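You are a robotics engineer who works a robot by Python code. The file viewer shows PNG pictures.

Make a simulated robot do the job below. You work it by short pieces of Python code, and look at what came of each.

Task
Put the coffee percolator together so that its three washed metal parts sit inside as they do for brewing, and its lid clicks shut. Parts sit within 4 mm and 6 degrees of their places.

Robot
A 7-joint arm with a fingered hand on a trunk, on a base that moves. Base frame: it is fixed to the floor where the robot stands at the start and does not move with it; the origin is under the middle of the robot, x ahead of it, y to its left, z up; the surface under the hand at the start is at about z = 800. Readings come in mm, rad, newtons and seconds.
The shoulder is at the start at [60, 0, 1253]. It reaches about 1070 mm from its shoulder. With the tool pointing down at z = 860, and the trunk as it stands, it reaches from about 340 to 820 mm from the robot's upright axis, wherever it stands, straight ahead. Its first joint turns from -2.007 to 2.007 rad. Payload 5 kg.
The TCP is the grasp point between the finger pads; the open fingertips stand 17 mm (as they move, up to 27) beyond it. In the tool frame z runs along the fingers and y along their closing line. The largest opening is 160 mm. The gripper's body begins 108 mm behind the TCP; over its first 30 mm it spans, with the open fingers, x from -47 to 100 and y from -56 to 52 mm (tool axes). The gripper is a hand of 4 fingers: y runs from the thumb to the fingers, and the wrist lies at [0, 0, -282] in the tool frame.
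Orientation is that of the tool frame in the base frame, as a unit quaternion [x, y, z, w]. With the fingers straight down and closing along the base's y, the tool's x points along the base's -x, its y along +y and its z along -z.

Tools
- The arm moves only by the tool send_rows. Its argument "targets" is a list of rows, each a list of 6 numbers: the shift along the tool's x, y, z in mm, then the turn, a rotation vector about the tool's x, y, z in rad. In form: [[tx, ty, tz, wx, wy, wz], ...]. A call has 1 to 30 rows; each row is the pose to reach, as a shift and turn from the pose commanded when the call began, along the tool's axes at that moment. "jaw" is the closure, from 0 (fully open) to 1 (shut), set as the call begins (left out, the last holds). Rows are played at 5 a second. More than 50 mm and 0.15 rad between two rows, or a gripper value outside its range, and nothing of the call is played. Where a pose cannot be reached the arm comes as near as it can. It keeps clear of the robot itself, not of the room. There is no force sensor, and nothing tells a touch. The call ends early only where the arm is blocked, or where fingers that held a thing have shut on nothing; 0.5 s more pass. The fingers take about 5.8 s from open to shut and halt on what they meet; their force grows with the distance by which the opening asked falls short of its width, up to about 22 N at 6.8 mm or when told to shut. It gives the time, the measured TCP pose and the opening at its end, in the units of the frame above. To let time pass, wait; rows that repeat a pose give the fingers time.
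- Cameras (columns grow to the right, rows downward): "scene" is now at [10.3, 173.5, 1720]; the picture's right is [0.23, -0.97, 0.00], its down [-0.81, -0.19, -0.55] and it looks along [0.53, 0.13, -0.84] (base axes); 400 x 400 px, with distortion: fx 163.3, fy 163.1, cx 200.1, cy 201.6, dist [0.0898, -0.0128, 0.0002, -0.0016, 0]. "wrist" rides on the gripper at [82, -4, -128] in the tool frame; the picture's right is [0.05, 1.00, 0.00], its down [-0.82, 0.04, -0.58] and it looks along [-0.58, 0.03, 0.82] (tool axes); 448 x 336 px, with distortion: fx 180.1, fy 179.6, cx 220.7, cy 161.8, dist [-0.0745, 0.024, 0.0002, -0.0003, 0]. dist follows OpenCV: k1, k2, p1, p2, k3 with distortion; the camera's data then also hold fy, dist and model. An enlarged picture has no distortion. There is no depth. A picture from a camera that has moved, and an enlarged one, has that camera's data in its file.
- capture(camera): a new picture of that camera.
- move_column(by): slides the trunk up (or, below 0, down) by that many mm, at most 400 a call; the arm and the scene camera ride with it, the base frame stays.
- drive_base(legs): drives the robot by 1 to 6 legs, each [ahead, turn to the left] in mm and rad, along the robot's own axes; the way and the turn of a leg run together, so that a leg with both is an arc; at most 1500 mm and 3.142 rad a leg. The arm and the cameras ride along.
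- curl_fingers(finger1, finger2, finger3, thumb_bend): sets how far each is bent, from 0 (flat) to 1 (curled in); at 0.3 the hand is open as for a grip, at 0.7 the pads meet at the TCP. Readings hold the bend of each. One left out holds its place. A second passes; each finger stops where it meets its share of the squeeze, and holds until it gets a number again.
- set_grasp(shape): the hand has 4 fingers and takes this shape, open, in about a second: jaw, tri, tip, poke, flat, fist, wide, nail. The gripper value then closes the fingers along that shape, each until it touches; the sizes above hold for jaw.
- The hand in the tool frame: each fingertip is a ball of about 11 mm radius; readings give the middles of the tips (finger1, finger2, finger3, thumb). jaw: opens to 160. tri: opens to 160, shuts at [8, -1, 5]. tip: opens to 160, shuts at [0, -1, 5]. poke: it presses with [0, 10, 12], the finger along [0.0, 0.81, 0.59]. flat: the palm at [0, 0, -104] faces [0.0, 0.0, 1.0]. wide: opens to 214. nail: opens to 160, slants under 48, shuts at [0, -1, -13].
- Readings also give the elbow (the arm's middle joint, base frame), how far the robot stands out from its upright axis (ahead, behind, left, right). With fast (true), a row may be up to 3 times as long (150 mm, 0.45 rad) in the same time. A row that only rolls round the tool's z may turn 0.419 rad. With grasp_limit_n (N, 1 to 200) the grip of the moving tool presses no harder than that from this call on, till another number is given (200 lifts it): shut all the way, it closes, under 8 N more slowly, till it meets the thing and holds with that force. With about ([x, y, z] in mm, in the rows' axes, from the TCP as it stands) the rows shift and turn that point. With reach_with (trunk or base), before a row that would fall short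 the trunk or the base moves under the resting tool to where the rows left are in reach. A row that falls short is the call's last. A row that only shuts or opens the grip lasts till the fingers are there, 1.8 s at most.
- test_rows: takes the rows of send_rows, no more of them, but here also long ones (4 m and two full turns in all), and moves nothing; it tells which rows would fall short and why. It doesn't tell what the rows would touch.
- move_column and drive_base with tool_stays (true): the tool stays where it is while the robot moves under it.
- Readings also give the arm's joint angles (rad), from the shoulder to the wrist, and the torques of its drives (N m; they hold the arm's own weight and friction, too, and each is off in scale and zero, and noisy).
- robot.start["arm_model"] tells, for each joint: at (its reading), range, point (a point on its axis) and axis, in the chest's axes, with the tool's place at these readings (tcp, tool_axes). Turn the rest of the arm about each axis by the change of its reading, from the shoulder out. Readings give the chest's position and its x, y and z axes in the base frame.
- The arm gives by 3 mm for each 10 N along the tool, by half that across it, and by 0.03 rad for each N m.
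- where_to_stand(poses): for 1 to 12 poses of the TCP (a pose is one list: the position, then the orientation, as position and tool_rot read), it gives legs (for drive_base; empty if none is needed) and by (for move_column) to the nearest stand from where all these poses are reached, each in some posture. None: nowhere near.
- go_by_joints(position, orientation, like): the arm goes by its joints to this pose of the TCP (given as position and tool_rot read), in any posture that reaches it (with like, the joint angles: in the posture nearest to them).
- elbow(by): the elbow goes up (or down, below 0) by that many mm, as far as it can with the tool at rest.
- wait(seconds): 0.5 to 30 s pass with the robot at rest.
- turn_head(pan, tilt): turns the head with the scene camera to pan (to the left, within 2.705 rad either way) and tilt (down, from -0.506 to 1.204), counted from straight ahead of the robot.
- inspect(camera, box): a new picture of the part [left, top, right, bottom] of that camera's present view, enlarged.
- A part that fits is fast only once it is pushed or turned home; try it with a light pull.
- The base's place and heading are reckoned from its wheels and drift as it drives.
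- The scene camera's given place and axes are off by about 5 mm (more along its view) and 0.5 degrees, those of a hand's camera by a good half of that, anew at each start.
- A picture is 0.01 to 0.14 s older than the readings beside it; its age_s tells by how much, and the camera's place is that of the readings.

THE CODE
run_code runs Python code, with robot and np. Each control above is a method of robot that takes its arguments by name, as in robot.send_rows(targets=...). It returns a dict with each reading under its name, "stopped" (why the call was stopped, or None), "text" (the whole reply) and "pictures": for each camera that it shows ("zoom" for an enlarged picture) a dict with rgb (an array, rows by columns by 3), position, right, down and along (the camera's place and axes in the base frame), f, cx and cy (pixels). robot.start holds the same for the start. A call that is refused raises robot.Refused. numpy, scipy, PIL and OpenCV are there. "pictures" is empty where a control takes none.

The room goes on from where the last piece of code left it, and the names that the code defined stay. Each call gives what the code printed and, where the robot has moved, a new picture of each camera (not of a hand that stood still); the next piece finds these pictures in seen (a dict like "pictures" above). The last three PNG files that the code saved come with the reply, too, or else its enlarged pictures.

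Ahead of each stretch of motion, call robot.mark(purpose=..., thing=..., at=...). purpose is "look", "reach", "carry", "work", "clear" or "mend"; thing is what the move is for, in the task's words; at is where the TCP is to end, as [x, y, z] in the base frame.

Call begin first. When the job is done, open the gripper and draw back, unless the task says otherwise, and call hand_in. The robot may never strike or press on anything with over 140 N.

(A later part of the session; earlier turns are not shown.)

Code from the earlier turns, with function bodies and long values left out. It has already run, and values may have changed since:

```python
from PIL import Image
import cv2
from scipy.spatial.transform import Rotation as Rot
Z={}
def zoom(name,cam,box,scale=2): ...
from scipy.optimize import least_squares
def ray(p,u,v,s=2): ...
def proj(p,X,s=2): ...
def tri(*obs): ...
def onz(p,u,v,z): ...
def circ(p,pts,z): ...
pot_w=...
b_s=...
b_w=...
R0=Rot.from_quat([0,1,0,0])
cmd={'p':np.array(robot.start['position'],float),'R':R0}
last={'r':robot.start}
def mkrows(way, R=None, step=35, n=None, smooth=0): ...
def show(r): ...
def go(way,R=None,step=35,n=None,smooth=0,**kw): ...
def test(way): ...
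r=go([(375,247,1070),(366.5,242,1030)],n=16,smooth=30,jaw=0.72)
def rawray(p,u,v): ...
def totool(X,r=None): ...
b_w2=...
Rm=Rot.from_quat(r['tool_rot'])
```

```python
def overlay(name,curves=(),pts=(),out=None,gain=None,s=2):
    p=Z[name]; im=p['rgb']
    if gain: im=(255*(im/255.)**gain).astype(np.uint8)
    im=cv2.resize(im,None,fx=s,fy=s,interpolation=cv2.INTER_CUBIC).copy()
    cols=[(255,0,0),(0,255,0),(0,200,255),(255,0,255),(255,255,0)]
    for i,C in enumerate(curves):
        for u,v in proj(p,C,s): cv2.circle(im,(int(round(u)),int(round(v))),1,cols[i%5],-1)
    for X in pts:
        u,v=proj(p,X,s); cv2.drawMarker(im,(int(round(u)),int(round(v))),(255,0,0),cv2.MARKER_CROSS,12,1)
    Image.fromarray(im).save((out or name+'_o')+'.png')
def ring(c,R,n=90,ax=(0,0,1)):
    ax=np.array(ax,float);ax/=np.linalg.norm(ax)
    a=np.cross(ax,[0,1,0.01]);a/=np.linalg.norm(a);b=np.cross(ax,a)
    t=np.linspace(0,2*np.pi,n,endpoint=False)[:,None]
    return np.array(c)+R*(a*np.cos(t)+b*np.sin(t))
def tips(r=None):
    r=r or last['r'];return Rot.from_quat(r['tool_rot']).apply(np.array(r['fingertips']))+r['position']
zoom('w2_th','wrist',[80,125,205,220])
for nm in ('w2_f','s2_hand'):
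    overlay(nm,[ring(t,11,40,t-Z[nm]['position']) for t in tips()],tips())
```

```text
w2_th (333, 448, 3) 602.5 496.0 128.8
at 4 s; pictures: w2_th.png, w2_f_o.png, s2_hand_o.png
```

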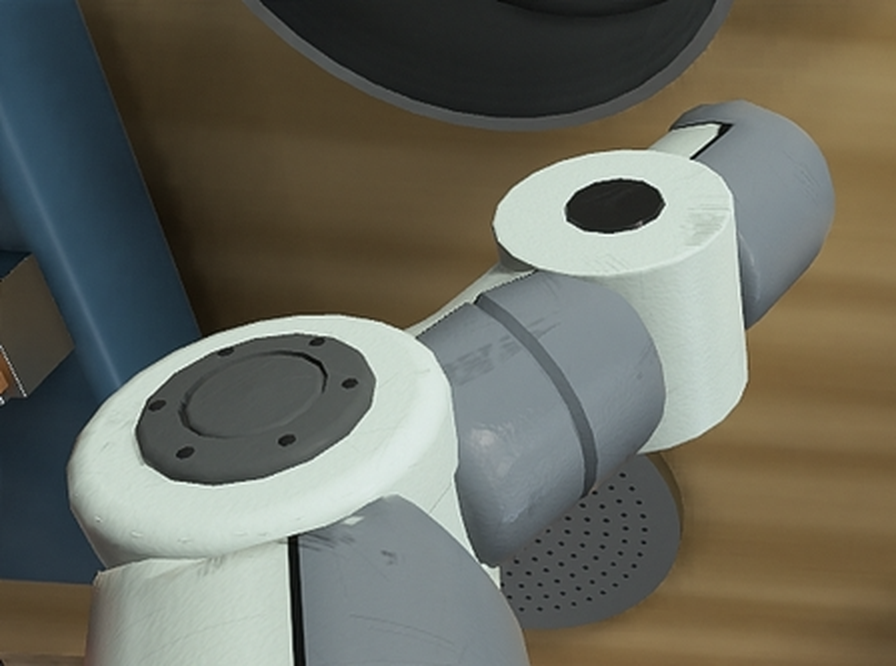

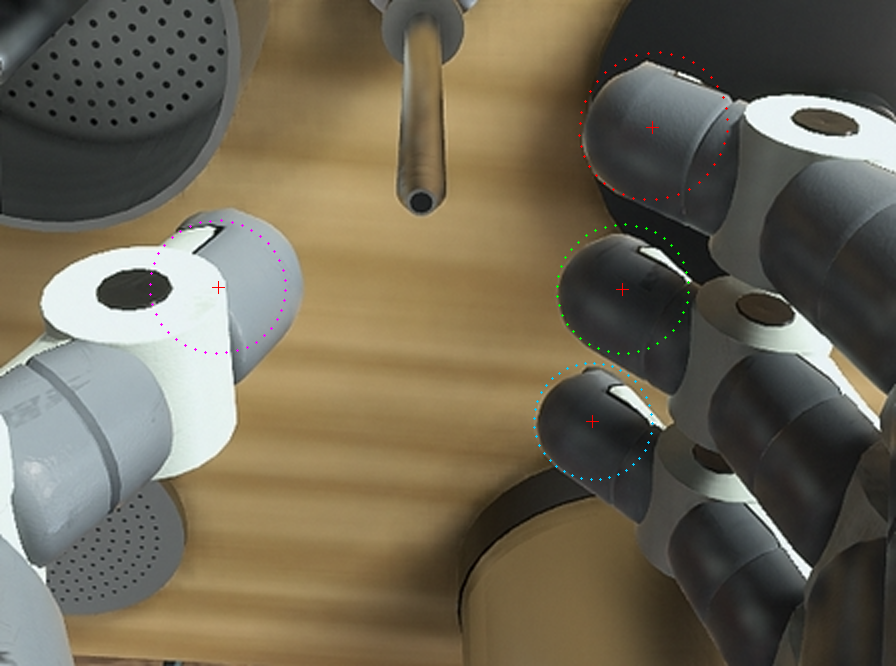

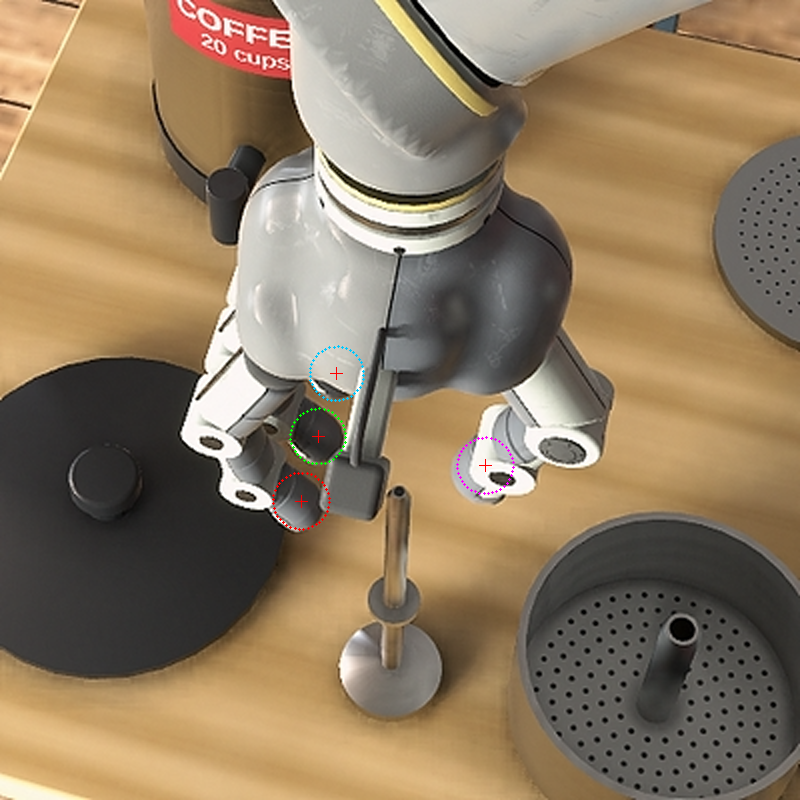

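```python
X,e=tri(('s2_hand',562,452),('w2_th',255,400));print('thumb pip',totool(X),e)
robot.mark(purpose='reach',thing='pump stem',at=[367,241,982])
r=go([(367,241,982)],n=5,jaw=0.84)
zoom('w3','wrist',[170,110,280,192])
overlay('w3',[ring(t,11,40,t-Z['w3']['position']) for t in tips()],[(367.4,241.3,996),(367.4,241.3,888),tips()[[1,3]].mean(0)])
```

```text
thumb pip [ 14.1 -63.3 -51.1] [1.2, 1.2]
t 5.1 stopped None pos [366.9, 241.9, 982.5] cmd [367. 241. 982.] rot err(deg) [0.0, 0.0, 0.0] w 27.4
  tips [[29.8, 23.2, 6.3], [0.5, 22.7, 6.4], [-30.5, 22.7, 6.4], [0.5, -23.0, 3.3]] 
  q [-0.312, 0.401, 0.386, 2.3, -0.463, 0.564, -0.761] tau [0.03, -14.76, 1.53, -5.16, -0.09, -0.29, 0.2] chest [0.8, -0.2, 1253.2]
w3 (333, 448, 3) 719.4 206.2 210.5
at 5 s; pictures: scene, wrist, w3.png, w3_o.png
```

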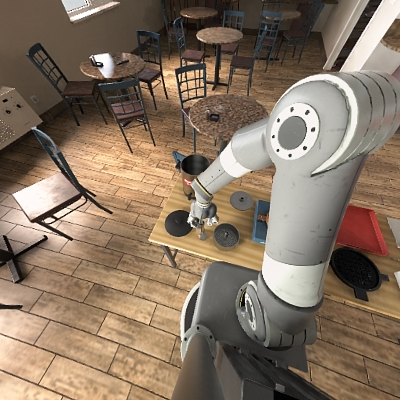

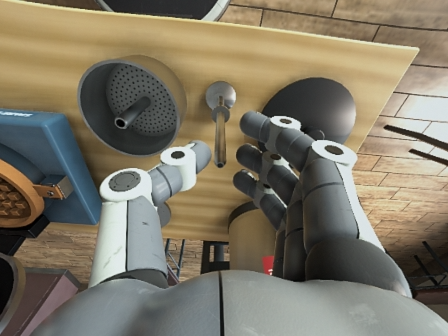

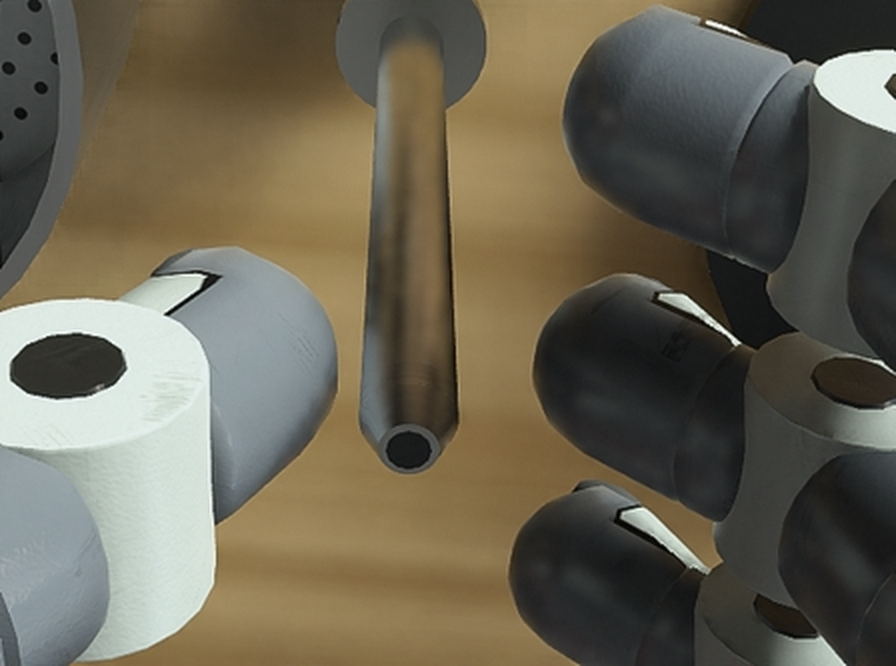

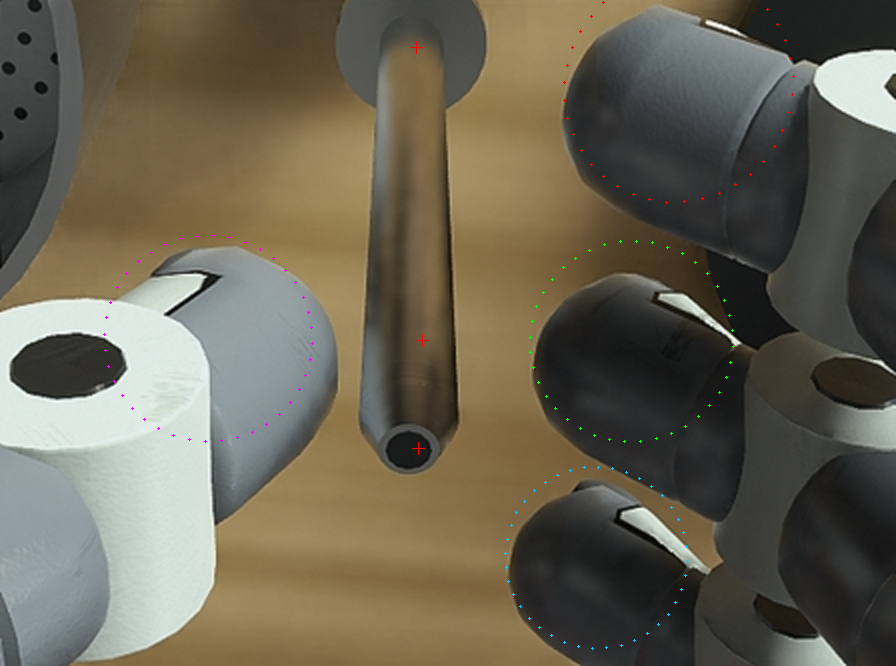

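```python
def linefit(name,pts,xs,hs):
    p=Z[name]
    def f(a):
        P=np.array([[a[0]+x+a[3]*h,a[1],a[2]] for x,h in zip(xs,hs)])
        return np.r_[(proj(p,R0.apply(P)+p['position'])-np.array(pts)).ravel(),1e-4*a[3]]
    s=least_squares(f,[-82,30,130,10]);return s.x,s.fun
print(linefit('w2_f',[(745,118),(709,248),(697,298),(669,410),(659,448),(637,548)],[30,30,0,0,-30,-30],[1,-1]*3))
print(linefit('w3',[(562,120),(533,370),(509,570)],[30,0,-30],[0]*3))
print(linefit('w2_f',[(583,130),(558,292),(538,422)],[30,0,-30],[0]*3))
print(Z['w3']['position'],R0.inv().apply(Z['w3']['position']-cmd['p']))
print(tri(('w3',408,449),('w2_stem',449,598)),onz('w3',408,449,996),onz('w3',411,47,888))
```

```text
(array([-85.2,  44.6, 115.4,  10.6]), array([ 2.4, -5.5,  1.3,  4.7, -0.1,  5.1, -0.9,  1.7, -1.4,  3.4, -2.3, -9.9,  0. ]))
(array([-88.1,  18.2, 135.8,   0. ]), array([ 0.2,  0.3, -0.2, -0.7, -0. ,  0.4,  0. ]))
(array([-86.6,  27.8, 135.8,   0. ]), array([ 0.7,  0.2, -0.1, -0.3, -0.8,  0. ,  0. ]))
[ 283.8  236.4 1109.9] [  83.2   -4.6 -127.9]
(array([367.4, 240.7, 996.2]), [0.4, 0.4]) [367.6 240.3 996. ] [367.5 240.6 888. ]
at 5 s; pictures: none, as the robot has not moved
```

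```python
def hold(p,n,**kw):
    row=[float(a) for a in np.r_[cmd['R'].inv().apply(np.array(p,float)-cmd['p']),0,0,0]]
    r=robot.send_rows(targets=[row]*n,**kw);cmd['p']=np.array(p,float);last['r']=r;show(r)
    if r['stopped']: print(r['text'])
    return r
robot.mark(purpose='reach',thing='pump stem',at=[365,238.7,982])
r=hold((365,238.7,982),4,jaw=1.0,grasp_limit_n=7)
print(r['text'])
zoom('w4','wrist',[150,70,300,182])
overlay('w4',[],[(367.5,240.5,996),(367.5,240.6,888)])
print(Z['w4']['position'])
```

```text
t 6.4 stopped None pos [363.6, 238.8, 983.3] cmd [365.  238.7 982. ] rot err(deg) [0.0, 0.0, 0.0] w 2.7
  tips [[29.9, 8.7, 5.6], [-0.7, 15.5, 6.9], [-30.6, 8.8, 5.2], [-0.6, -16.4, 3.7]] 
  q [-0.311, 0.394, 0.386, 2.311, -0.459, 0.559, -0.761] tau [-0.27, -14.56, 1.95, -5.1, -0.23, -0.28, 0.27] chest [0.6, -0.2, 1253.2]
t: 6.4
position: [363.6, 238.8, 983.3]
tool_rot: [0.0, 1.0, 0.0, 0.0]
gripper_width: 2.7
shape: jaw
bend: [0.7, 0.68, 0.7, 0.69]
fingertips: [[29.9, 8.7, 5.6], [-0.7, 15.5, 6.9], [-30.6, 8.8, 5.2], [-0.6, -16.4, 3.7]]
joint angles: [-0.311, 0.394, 0.386, 2.311, -0.459, 0.559, -0.761]
joint torques: [-0.27, -14.56, 1.95, -5.1, -0.23, -0.28, 0.27]
elbow: [233.8, 68.7, 1594.4]
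joints allow a turn about the tool's z of: [5.76, -2.793]
trunk travel left (down, up): [-862.0, 128.0]
robot x, y, heading: [-0.8, 1.2, 0.004]
stands out: [432.0, 302.0, 345.0, 345.0]
chest position: [0.6, -0.2, 1253.2]
chest axes: [[1.0, 0.0, 0.0], [0.0, 1.0, -0.0001], [0.0, 0.0001, 1.0]]
head pan, tilt: [0.234, 0.99]
w4 (333, 448, 3) 518.6 210.8 273.5
[ 282.   234.5 1109.8]
at 6 s; pictures: scene, wrist, w4.png, w4_o.png
```

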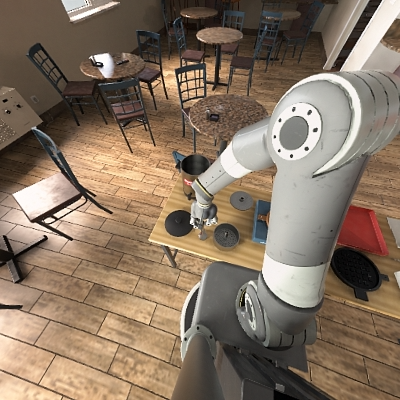

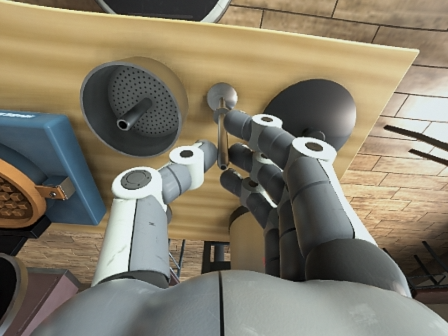

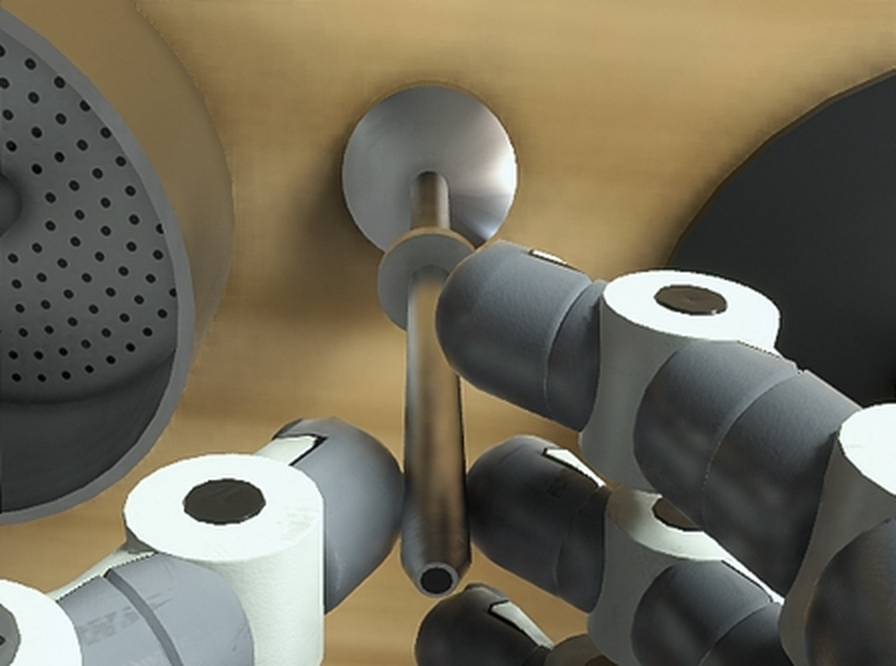

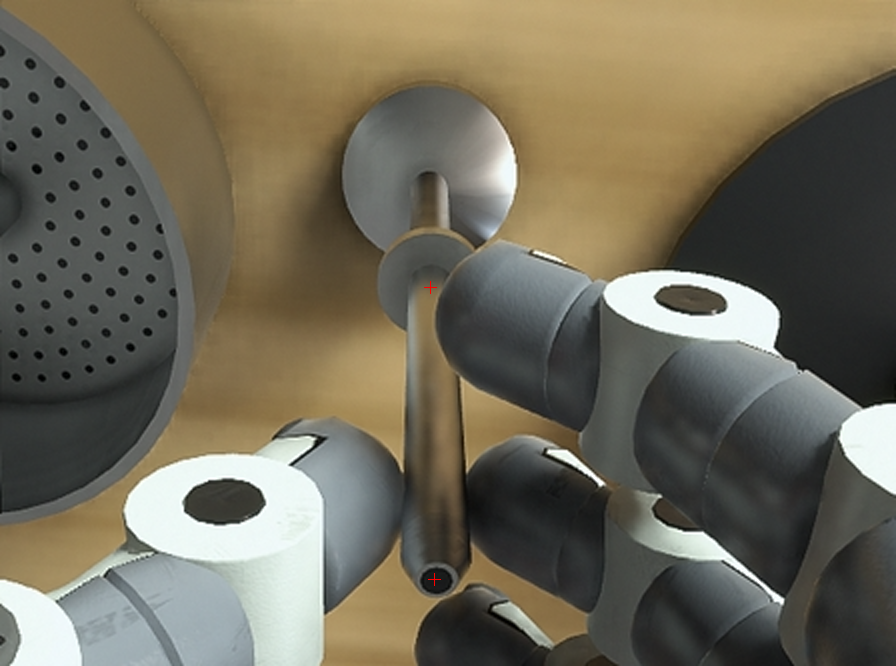

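```python
robot.mark(purpose='carry',thing='pump stem',at=[683.5,362,1010])
r=go([(365,238.7,1060),(460,275,1258),(683.5,362,1258)],n=24,smooth=60,grasp_limit_n=10)
zoom('w5','wrist',[140,40,310,167])
overlay('w5',[ring((686,364,1046),87)],gain=0.5)
zoom('s5','scene',[150,115,240,205])
print(Z['w5']['position'])
```

```text
t 11.7 stopped None pos [683.6, 362.8, 1258.6] cmd [ 683.5  362.  1258. ] rot err(deg) [0.0, 0.0, 0.0] w 0.0
  tips [[30.2, 4.5, 5.3], [0.3, 14.2, 8.5], [-30.6, 5.0, 4.6], [0.2, -14.3, 3.0]] 
  q [-0.452, 0.956, 0.293, 0.478, -0.977, 2.135, -1.719] tau [0.74, -29.06, 1.48, -9.3, 0.06, -0.22, 0.23] chest [0.7, 0.0, 1253.2]
w5 (333, 448, 3) 450.6 212.3 319.5
s5 (400, 400, 3) 730.8 221.9 381.8
[ 599.4  358.3 1385.8]
at 12 s; pictures: scene, wrist, w5.png, w5_o.png, s5.png
```

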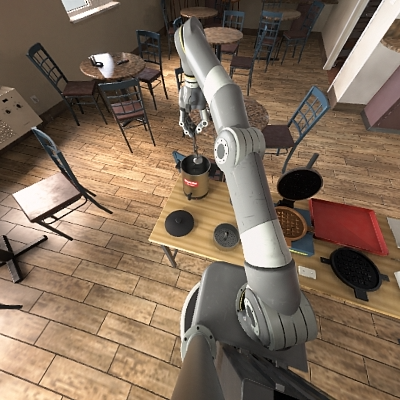

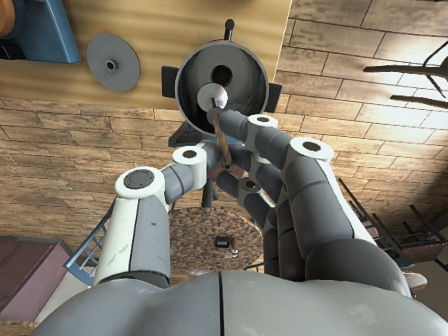

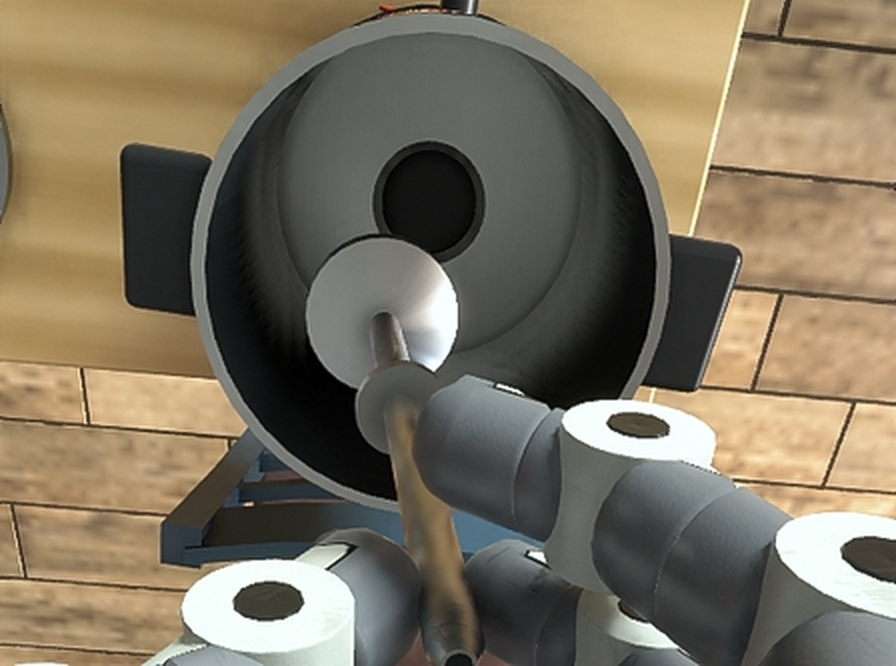

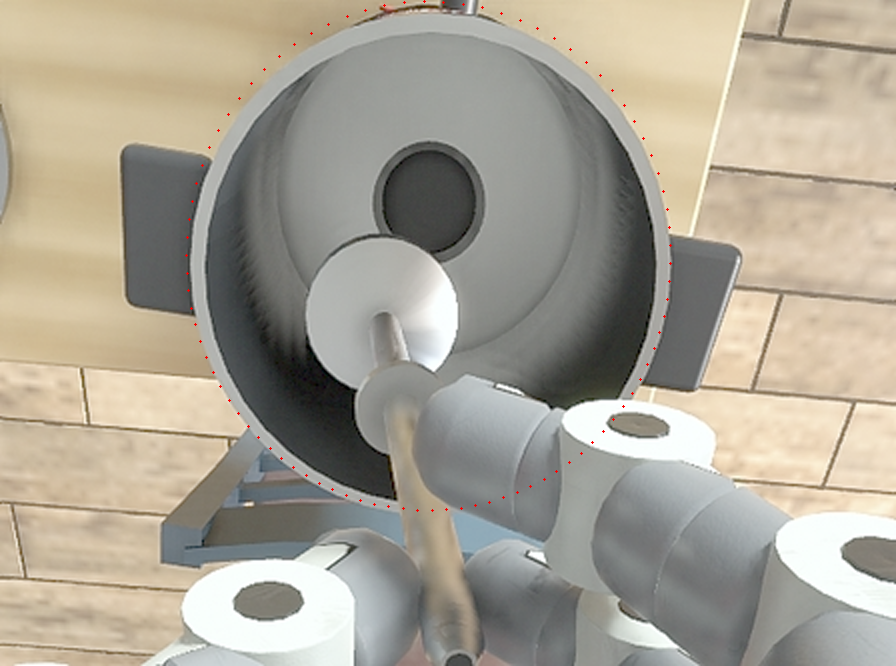

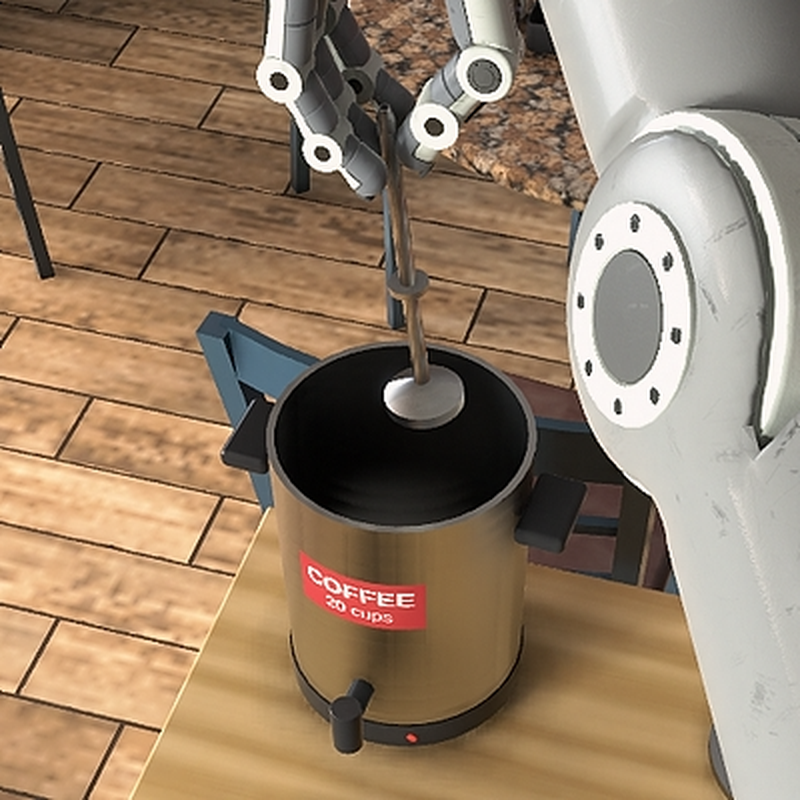

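```python
from scipy.ndimage import map_coordinates, gaussian_filter1d
def edges(name,c,R,ax=(0,0,1),w=5,n=180,thr=6,sign=0):
    p=Z[name]; im=p['rgb'].astype(float)
    uv=proj(p,ring(c,R,n,ax),1); t=np.roll(uv,-1,0)-np.roll(uv,1,0); nr=np.c_[t[:,1],-t[:,0]]; nr/=np.linalg.norm(nr,axis=1)[:,None]
    if ((uv-uv.mean(0))*nr).sum()<0: nr=-nr
    ss=np.arange(-w,w+.01,.1); out=[]
    for q,m in zip(uv,nr):
        L=q+ss[:,None]*m
        if L.min()<1 or L[:,0].max()>im.shape[1]-2 or L[:,1].max()>im.shape[0]-2: continue
        pr=np.array([map_coordinates(im[...,k],[L[:,1],L[:,0]],order=1) for k in range(3)])
        g=gaussian_filter1d(pr,5,order=1,axis=1,mode='nearest')*10
        g=np.linalg.norm(g,axis=0)/1.73 if sign==0 else sign*g.mean(0)
        i=g.argmax()
        if g[i]>thr and 2<i<len(ss)-3: out.append((L[i]+.5)*2-.5)
    return np.array(out)
def cres(name,pts,c,R,ax=(0,0,1)):
    ax=np.array(ax,float);ax/=np.linalg.norm(ax);p=Z[name];pts=(np.array(pts)+.5)/2-.5
    D=p['along']+np.outer((pts[:,0]-p['cx'])/p['f'],p['right'])+np.outer((pts[:,1]-p['cy'])/p['f'],p['down'])
    o=p['position'];P=o+D*(((np.array(c)-o)@ax)/(D@ax))[:,None]
    return np.linalg.norm(P-c,axis=1)-R
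def fitc(name,c,R,fix='z',ax=(0,0,1),w=4,sign=0,thr=6):
    c=np.array(c,float)
    for ww in (w,min(w,2),1.5):
        E=edges(name,c,R,ax,ww,sign=sign,thr=thr)
        if fix=='z':
            s=least_squares(lambda a:cres(name,E,[a[0],a[1],c[2]],a[2],ax),[c[0],c[1],R],loss='cauchy',f_scale=.25);c[:2]=s.x[:2];R=s.x[2]
        else:
            s=least_squares(lambda a:cres(name,E,a,R,ax),c,loss='cauchy',f_scale=.25);c=s.x
    ok=abs(s.fun)<.6
    return c,R,E[ok]
np.set_printoptions(precision=2)
rim5=[(190,260),(225,130),(320,38),(435,12),(560,55),(640,150),(671,275),(645,385),(215,380),(290,470),(380,507)]
well5=[(373,200),(390,160),(430,141),(470,162),(485,203),(470,245),(445,261)]
well5i=[(383,202),(397,165),(430,150),(463,167),(476,203),(462,240),(436,253)]
floor5=[(279,200),(300,112),(560,115),(579,200),(555,285),(480,349),(300,283)]
for z in (1035,1040,1045): print(z,circ('w5',rim5,z),circ('w_pot',pot_w,z))
for z in (820,830,840,850): print(z,circ('w5',well5,z),circ('w5',well5i,z),circ('w5',floor5,z))
zoom('w5b','wrist',[178,58,253,114]);zoom('w5c','wrist',[165,95,275,177]);zoom('s5b','scene',[162,118,229,185])
```

```text
1035 (array([691.58, 364.9 ,  89.69]), 0.87) (array([699.79, 368.21,  91.16]), 0.75)
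1040 (array([690.27, 364.8 ,  88.41]), 0.85) (array([693.78, 367.01,  89.23]), 0.74)
1045 (array([688.95, 364.71,  87.13]), 0.84) (array([687.77, 365.8 ,  87.31]), 0.72)
820 (array([694.17, 365.63,  32.  ]), 0.24) (array([693.47, 365.83,  26.86]), 0.26) (array([697.44, 365.58,  86.05]), 0.39)
830 (array([692.49, 365.5 ,  31.44]), 0.24) (array([691.81, 365.7 ,  26.39]), 0.25) (array([695.71, 365.45,  84.53]), 0.38)
840 (array([690.82, 365.37,  30.87]), 0.23) (array([690.15, 365.57,  25.91]), 0.25) (array([693.98, 365.32,  83.  ]), 0.38)
850 (array([689.14, 365.24,  30.31]), 0.23) (array([688.48, 365.43,  25.44]), 0.25) (array([692.24, 365.19,  81.48]), 0.37)
w5b (333, 448, 3) 1019.0 254.2 605.3
w5c (333, 448, 3) 717.9 226.8 271.4
s5b (400, 400, 3) 980.5 227.0 495.3
at 12 s; pictures: w5b.png, w5c.png, s5b.png
```

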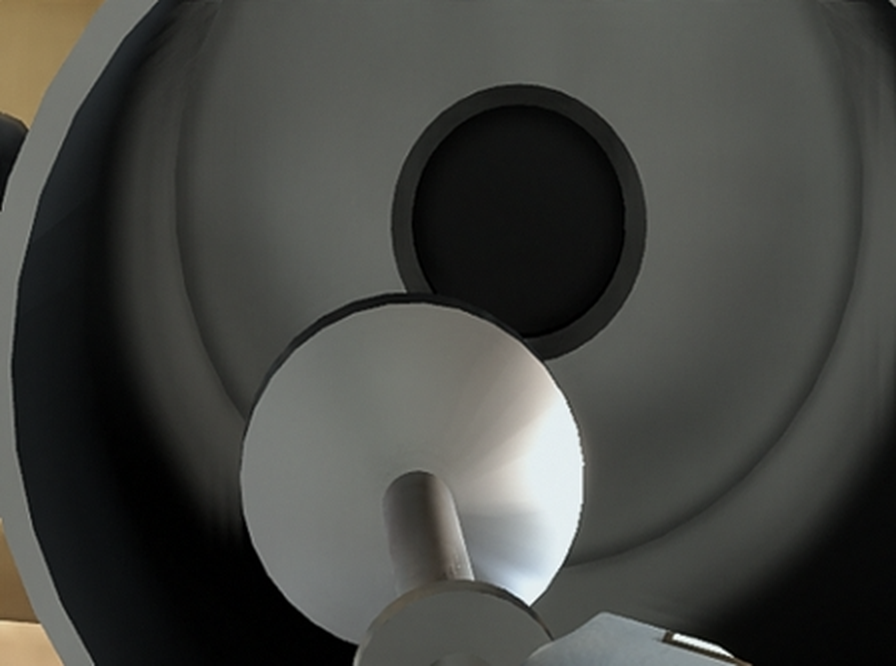

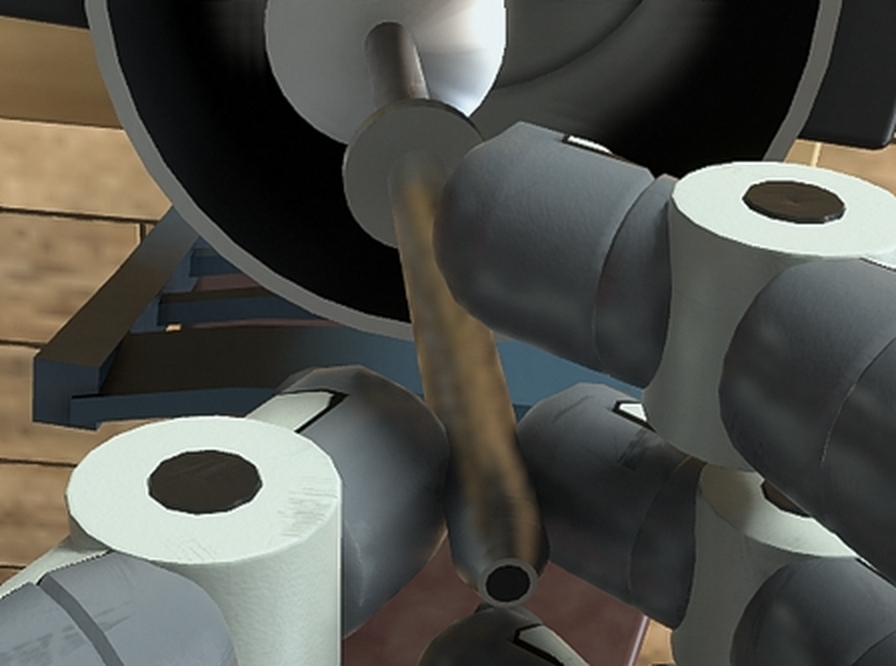

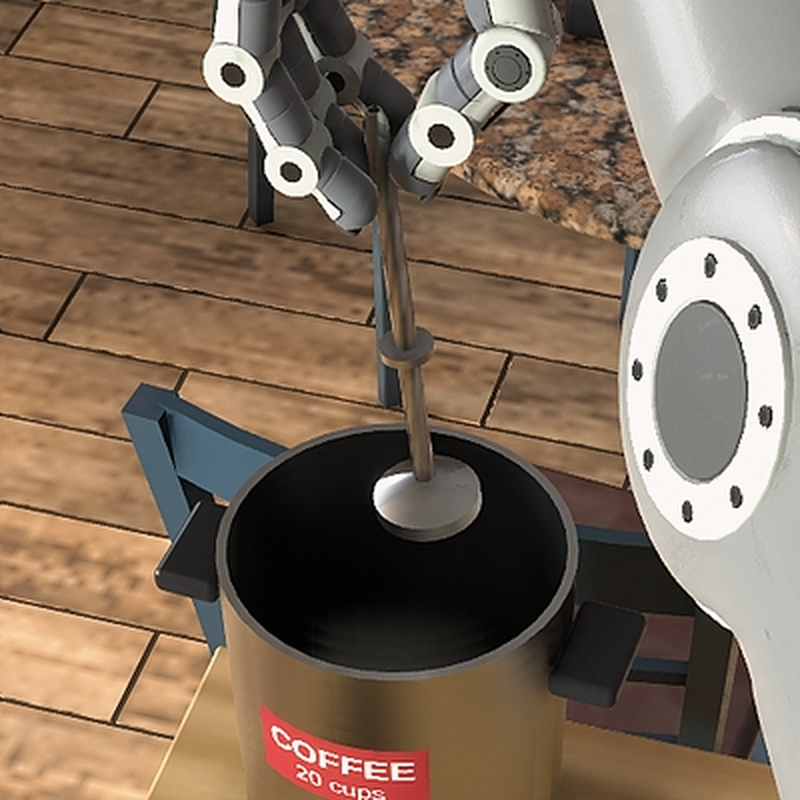

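```python
c1,R1,E1=fitc('w5',(689.3,364.8,1043.5),87.5);print('rim',c1,R1,len(E1))
c2,R2,E2=fitc('w_pot',(689.5,366,1043.5),87.8,w=3);print('rim0',c2,R2,len(E2))
c3,R3,E3=fitc('w5',c1,83.3,w=2,sign=1);print('rim in',c3,R3,len(E3))
c4,R4,E4=fitc('w_pot',c2,83.3,w=3,sign=1);print('rim0 in',c4,R4,len(E4))
c5,R5,E5=fitc('s5b',(686,363.5,1043.5),83.3,w=3,sign=1);print('rim s in',c5,R5,len(E5))
c6,R6,E6=fitc('w5b',(691,365.4,838),31,w=3,sign=1,thr=3);print('well',c6,R6,len(E6))
c7,R7,E7=fitc('w5b',(691,365.6,833),26.2,w=3,sign=1,thr=2);print('well in',c7,R7,len(E7))
fp=[(241,475),(270,385),(340,322),(420,304),(510,333),(565,397),(583,470),(570,548),(540,600),(270,578),(330,634)]
for z in (1078,1082,1086): print('foot',z,circ('w5b',fp,z),circ('s5b',[(373,500),(390,523),(428,531),(465,518),(481,492),(465,468),(390,470)],z))
fp4=[(342,175),(365,115),(430,85),(495,115),(518,175),(500,228),(365,236)]
for z in (802,806,810): print('foot before',z,circ('w4',fp4,z))
print('top',tri(('w5c',507,582),('s5b',374,110)),onz('w5c',507,582,1272))
print('collar',circ('w5c',[(343,180),(365,128),(415,104),(465,122),(360,228),(390,246)],1164),tri(('w5c',417,178),('s5b',405,345)))
overlay('w5',[ring(c1,R1),ring(c3,R3),ring(c6,R6),ring((690.5,365,838),R3)],gain=.6)
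```

```text
rim [ 689.08  364.9  1043.5 ] 87.18580571362511 145
rim0 [ 689.31  365.99 1043.5 ] 87.64013671506882 151
rim in [ 689.01  364.88 1043.5 ] 82.07690239112394 145
rim0 in [ 689.32  366.   1043.5 ] 82.52512172792007 180
rim s in [ 687.25  363.4  1043.5 ] 82.55424731158058 177
well [691.18 365.55 838.  ] 31.35686762363568 146
well in [691.15 365.55 833.  ] 26.462862273601306 159
foot 1078 (array([686.85, 348.7 ,  25.39]), 0.34) (array([688.5 , 348.28,  24.92]), 0.67)
foot 1082 (array([685.71, 348.82,  25.06]), 0.34) (array([684.28, 347.2 ,  24.77]), 0.67)
foot 1086 (array([684.58, 348.95,  24.73]), 0.33) (array([680.05, 346.11,  24.61]), 0.66)
foot before 802 (array([368.18, 241.02,  25.46]), 0.07)
foot before 806 (array([367.06, 240.94,  25.13]), 0.07)
foot before 810 (array([365.94, 240.85,  24.8 ]), 0.07)
top (array([ 684.39,  366.97, 1272.56]), [1.1, 1.1]) [ 684.21  367.94 1272.  ]
collar (array([685.29, 357.12,  12.27]), 0.2) (array([ 684.83,  356.42, 1164.17]), [0.4, 0.4])
at 12 s; pictures: w5_o.png
```

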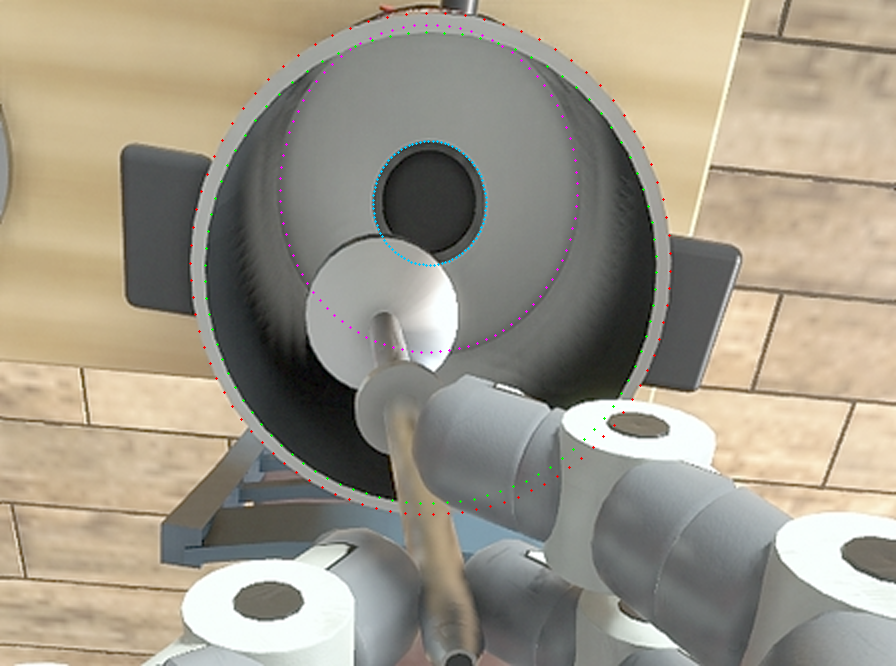

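```python
zoom('w5d','wrist',[200,60,245,94]);overlay('w5d',gain=.4)
Rn=Rot.from_rotvec([np.radians(6.0),0,0])*R0
foot_t=R0.inv().apply(np.array([685.7,348.8,1082])-cmd['p'])
tgt=np.array([690,365.3,895])-Rn.apply(foot_t);print(tgt)
r=go([tgt+[0,0,110],tgt],R=Rn,n=11,smooth=30)
zoom('w6','wrist',[178,58,263,122]);overlay('w6',gain=.5)
zoom('w6c','wrist',[165,95,275,177])
print(Z['w6']['position'])
```

```text
w5d (333, 448, 3) 1672.2 206.5 970.9
[ 687.8   360.03 1071.42]
t 14.3 stopped None pos [685.8, 359.5, 1073.0] cmd [ 687.8   360.03 1071.42] rot err(deg) [-0.27, 0.12, -0.11] w 0.0
  tips [[30.2, 4.5, 5.3], [-0.5, 9.3, 6.0], [-30.6, 5.0, 4.6], [-0.2, -9.9, 2.4]] 
  q [-0.255, 0.948, 0.471, 1.044, -0.709, 1.382, -1.311] tau [0.77, -28.16, 3.63, -7.83, 0.08, -0.26, 0.18] chest [0.5, 0.2, 1253.5]
w6 (333, 448, 3) 895.2 224.8 531.7
w6c (333, 448, 3) 717.9 226.8 271.4
[ 604.   344.4 1199.1]
at 15 s; pictures: scene, wrist, w6.png, w6_o.png, w6c.png
```

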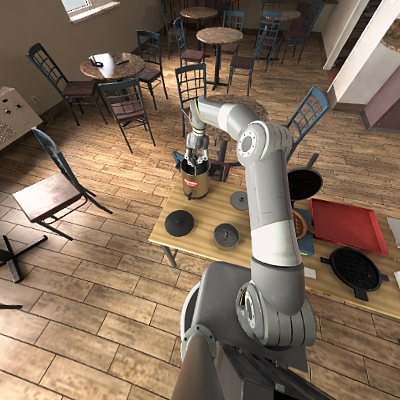

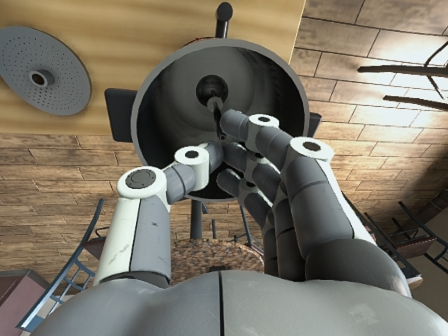

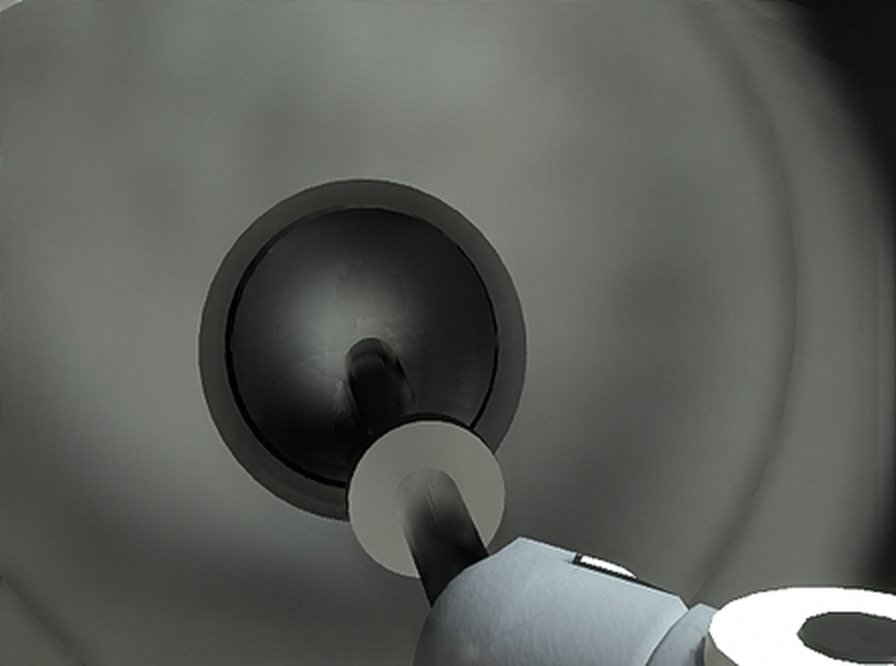

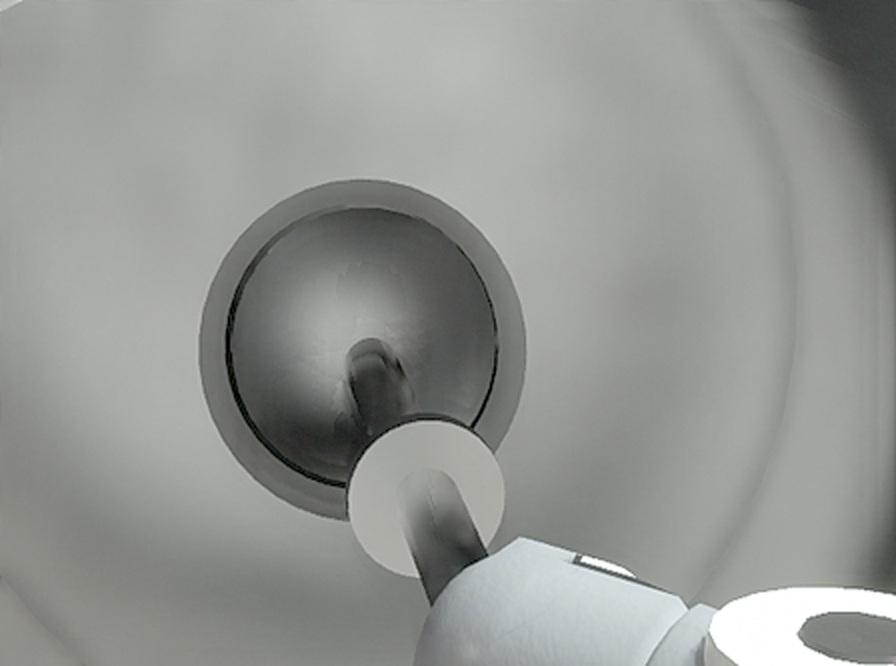

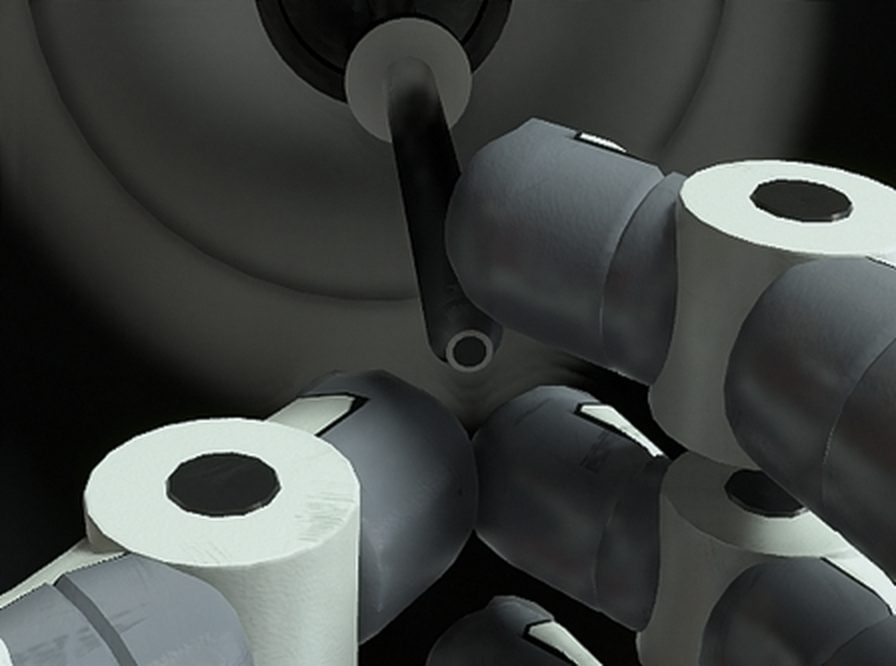

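```python
print(r['text'])
wl6=[(198,350),(240,237),(362,179),(480,232),(526,345),(505,437),(240,463),(335,518)]
ft6=[(231,350),(270,250),(362,208),(460,248),(497,345),(478,420),(270,445),(335,480)]
co6=[(348,498),(370,444),(427,420),(483,443),(505,497),(490,545),(372,555),(410,576)]
for z in (835,840,845,850,855): print(z,'well',circ('w6',wl6,z),circ('w5b',E6,z),'foot',circ('w6',ft6,z))
for z in (915,920,925,930): print(z,'collar',circ('w6',co6,z))
for z in (1020,1025,1030,1035,1040): print(z,'top',circ('w6c',[(446,351),(469,329),(493,351),(469,373)],z))
zoom('s6','scene',[162,130,229,197]);overlay('s6',gain=.6)
zoom('w6r','wrist',[120,25,320,205])
print(fitc('w6r',(689.1,365,1043.5),82.3,w=3,sign=1)[:2],fitc('w6r',(689.1,365,1043.5),87.3,w=3)[:2])
zoom('w6s','wrist',[0,20,110,120])
```

```text
t: 14.3
position: [685.8, 359.5, 1073.0]
tool_rot: [0.001, 0.999, 0.05, -0.001]
gripper_width: 0.0
shape: jaw
bend: [0.72, 0.71, 0.72, 0.71]
fingertips: [[30.2, 4.5, 5.3], [-0.5, 9.3, 6.0], [-30.6, 5.0, 4.6], [-0.2, -9.9, 2.4]]
joint angles: [-0.255, 0.948, 0.471, 1.044, -0.709, 1.382, -1.311]
joint torques: [0.77, -28.16, 3.63, -7.83, 0.08, -0.26, 0.18]
elbow: [379.6, 102.8, 1450.1]
joints allow a turn about the tool's z of: [5.585, -1.745]
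trunk travel left (down, up): [-862.0, 128.0]
robot x, y, heading: [-0.8, 1.2, 0.004]
stands out: [742.0, 302.0, 418.0, 345.0]
chest position: [0.5, 0.2, 1253.5]
chest axes: [[1.0, 0.0, 0.0001], [0.0, 1.0, -0.0005], [-0.0001, 0.0005, 1.0]]
head pan, tilt: [0.234, 0.99]
835 well (array([694.31, 368.4 ,  31.93]), 0.11) (array([691.68, 365.59,  31.53]), 0.07) foot (array([692.98, 368.68,  25.86]), 0.19)
840 well (array([693.07, 368.07,  31.49]), 0.11) (array([690.84, 365.52,  31.24]), 0.07) foot (array([691.76, 368.35,  25.5 ]), 0.19)
845 well (array([691.83, 367.74,  31.05]), 0.11) (array([690.  , 365.45,  30.95]), 0.07) foot (array([690.54, 368.02,  25.15]), 0.19)
850 well (array([690.59, 367.41,  30.62]), 0.1) (array([689.17, 365.39,  30.67]), 0.07) foot (array([689.32, 367.68,  24.79]), 0.19)
855 well (array([689.35, 367.08,  30.18]), 0.1) (array([688.33, 365.32,  30.38]), 0.07) foot (array([688.1 , 367.35,  24.44]), 0.18)
915 collar (array([695.85, 373.68,  12.61]), 0.1)
920 collar (array([694.23, 373.16,  12.39]), 0.1)
925 collar (array([692.62, 372.65,  12.17]), 0.1)
930 collar (array([691.  , 372.13,  11.95]), 0.09)
1020 top (array([698.36, 369.14,   3.41]), 0.07)
1025 top (array([695.72, 368.44,   3.31]), 0.07)
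1030 top (array([693.09, 367.75,   3.22]), 0.07)
1035 top (array([690.45, 367.06,   3.12]), 0.07)
1040 top (array([687.81, 366.36,   3.03]), 0.06)
s6 (400, 400, 3) 978.2 226.9 424.9
w6r (333, 448, 3) 317.2 225.1 254.5
(array([ 690.34,  366.92, 1043.5 ]), np.float64(82.11222323964553)) (array([ 690.45,  366.96, 1043.5 ]), np.float64(87.24428128366982))
w6s (333, 448, 3) 556.5 761.1 466.1
at 15 s; pictures: s6_o.png, w6r.png, w6s.png
```

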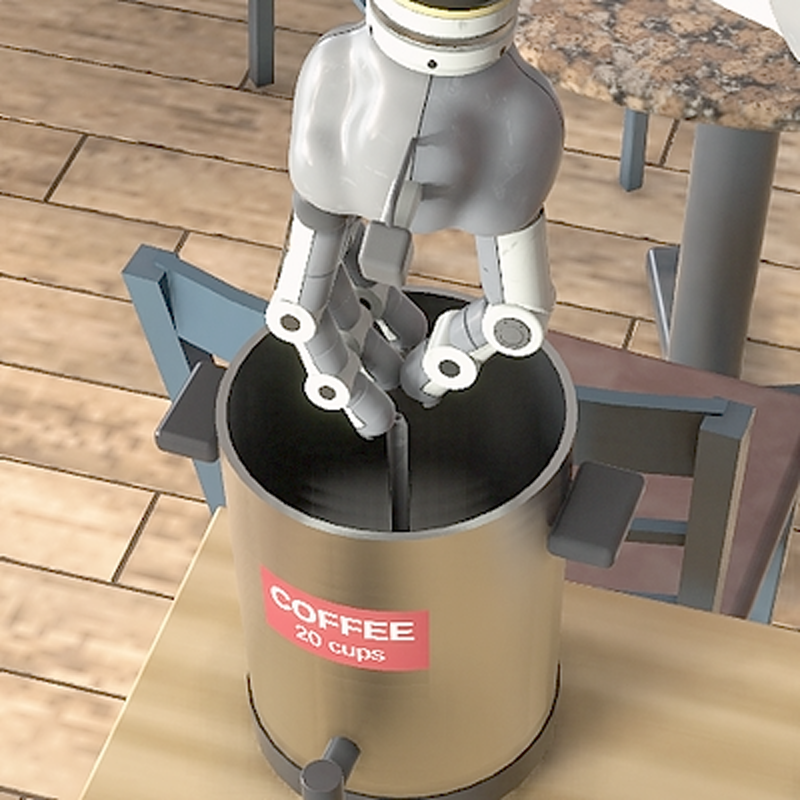

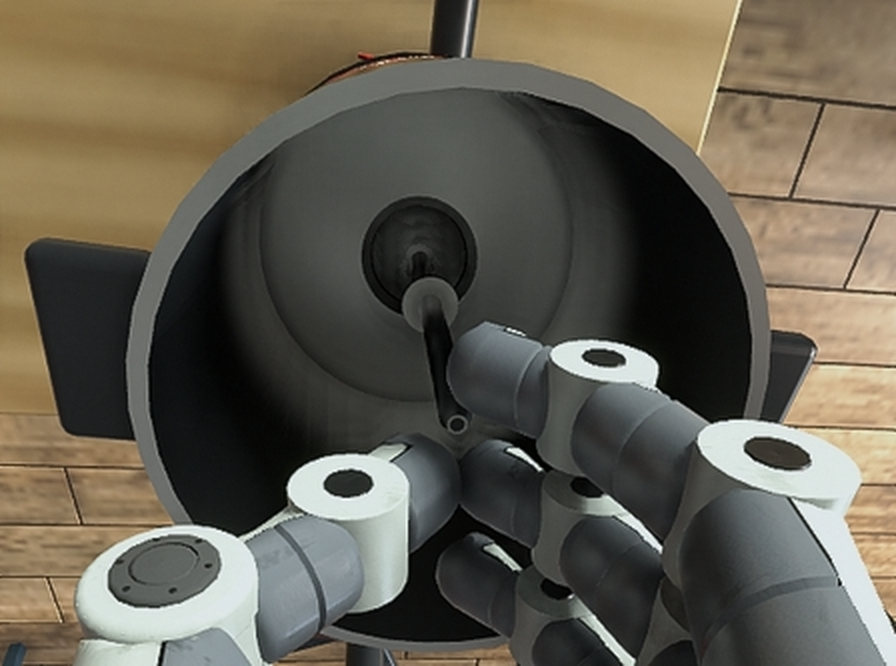

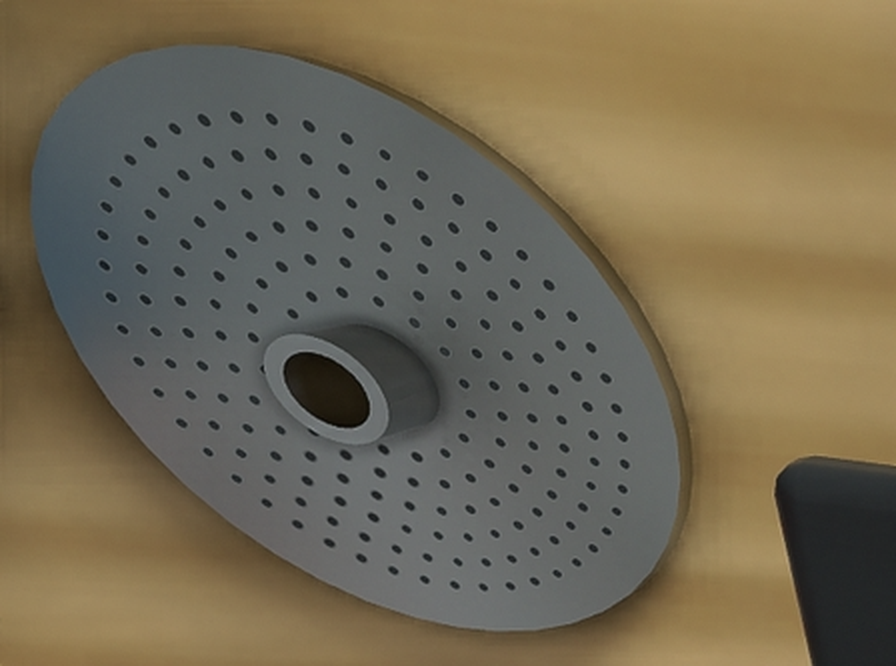

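```python
zoom('w7','wrist',[165,68,275,150])
overlay('w7',[ring((690.5,367.3,845),25.1),ring((690.5,367.2,927),12.1),ring((690.4,367,1035),3)],gain=.5)
print(Z['w7']['position'])
for nm,c,R,sg in (('well',(691.8,367.7,845),31,1),('foot',(690.5,367.6,845),25.1,0),('collar',(690.5,367.2,927),12.1,-1),('top',(690.4,367,1035),3.1,-1)):
    c,R,E=fitc('w7',c,R,w=3,sign=sg,thr=2);print(nm,c,R,len(E))
print(tri(('w6c',469,351),('s6',398,418)))
```

```text
w7 (333, 448, 3) 707.3 226.5 379.0
[ 603.9  344.3 1199.1]
well [691.81 367.48 845.  ] 31.102806045415292 154
foot [689.77 367.   845.  ] 25.10870633958646 143
collar [690.29 367.02 927.  ] 12.05877505056821 153
top [ 690.43  367.04 1035.  ] 3.02639362543691 180
(array([ 695.08,  366.56, 1027.07]), [1.6, 1.6])
at 15 s; pictures: w7.png, w7_o.png
```

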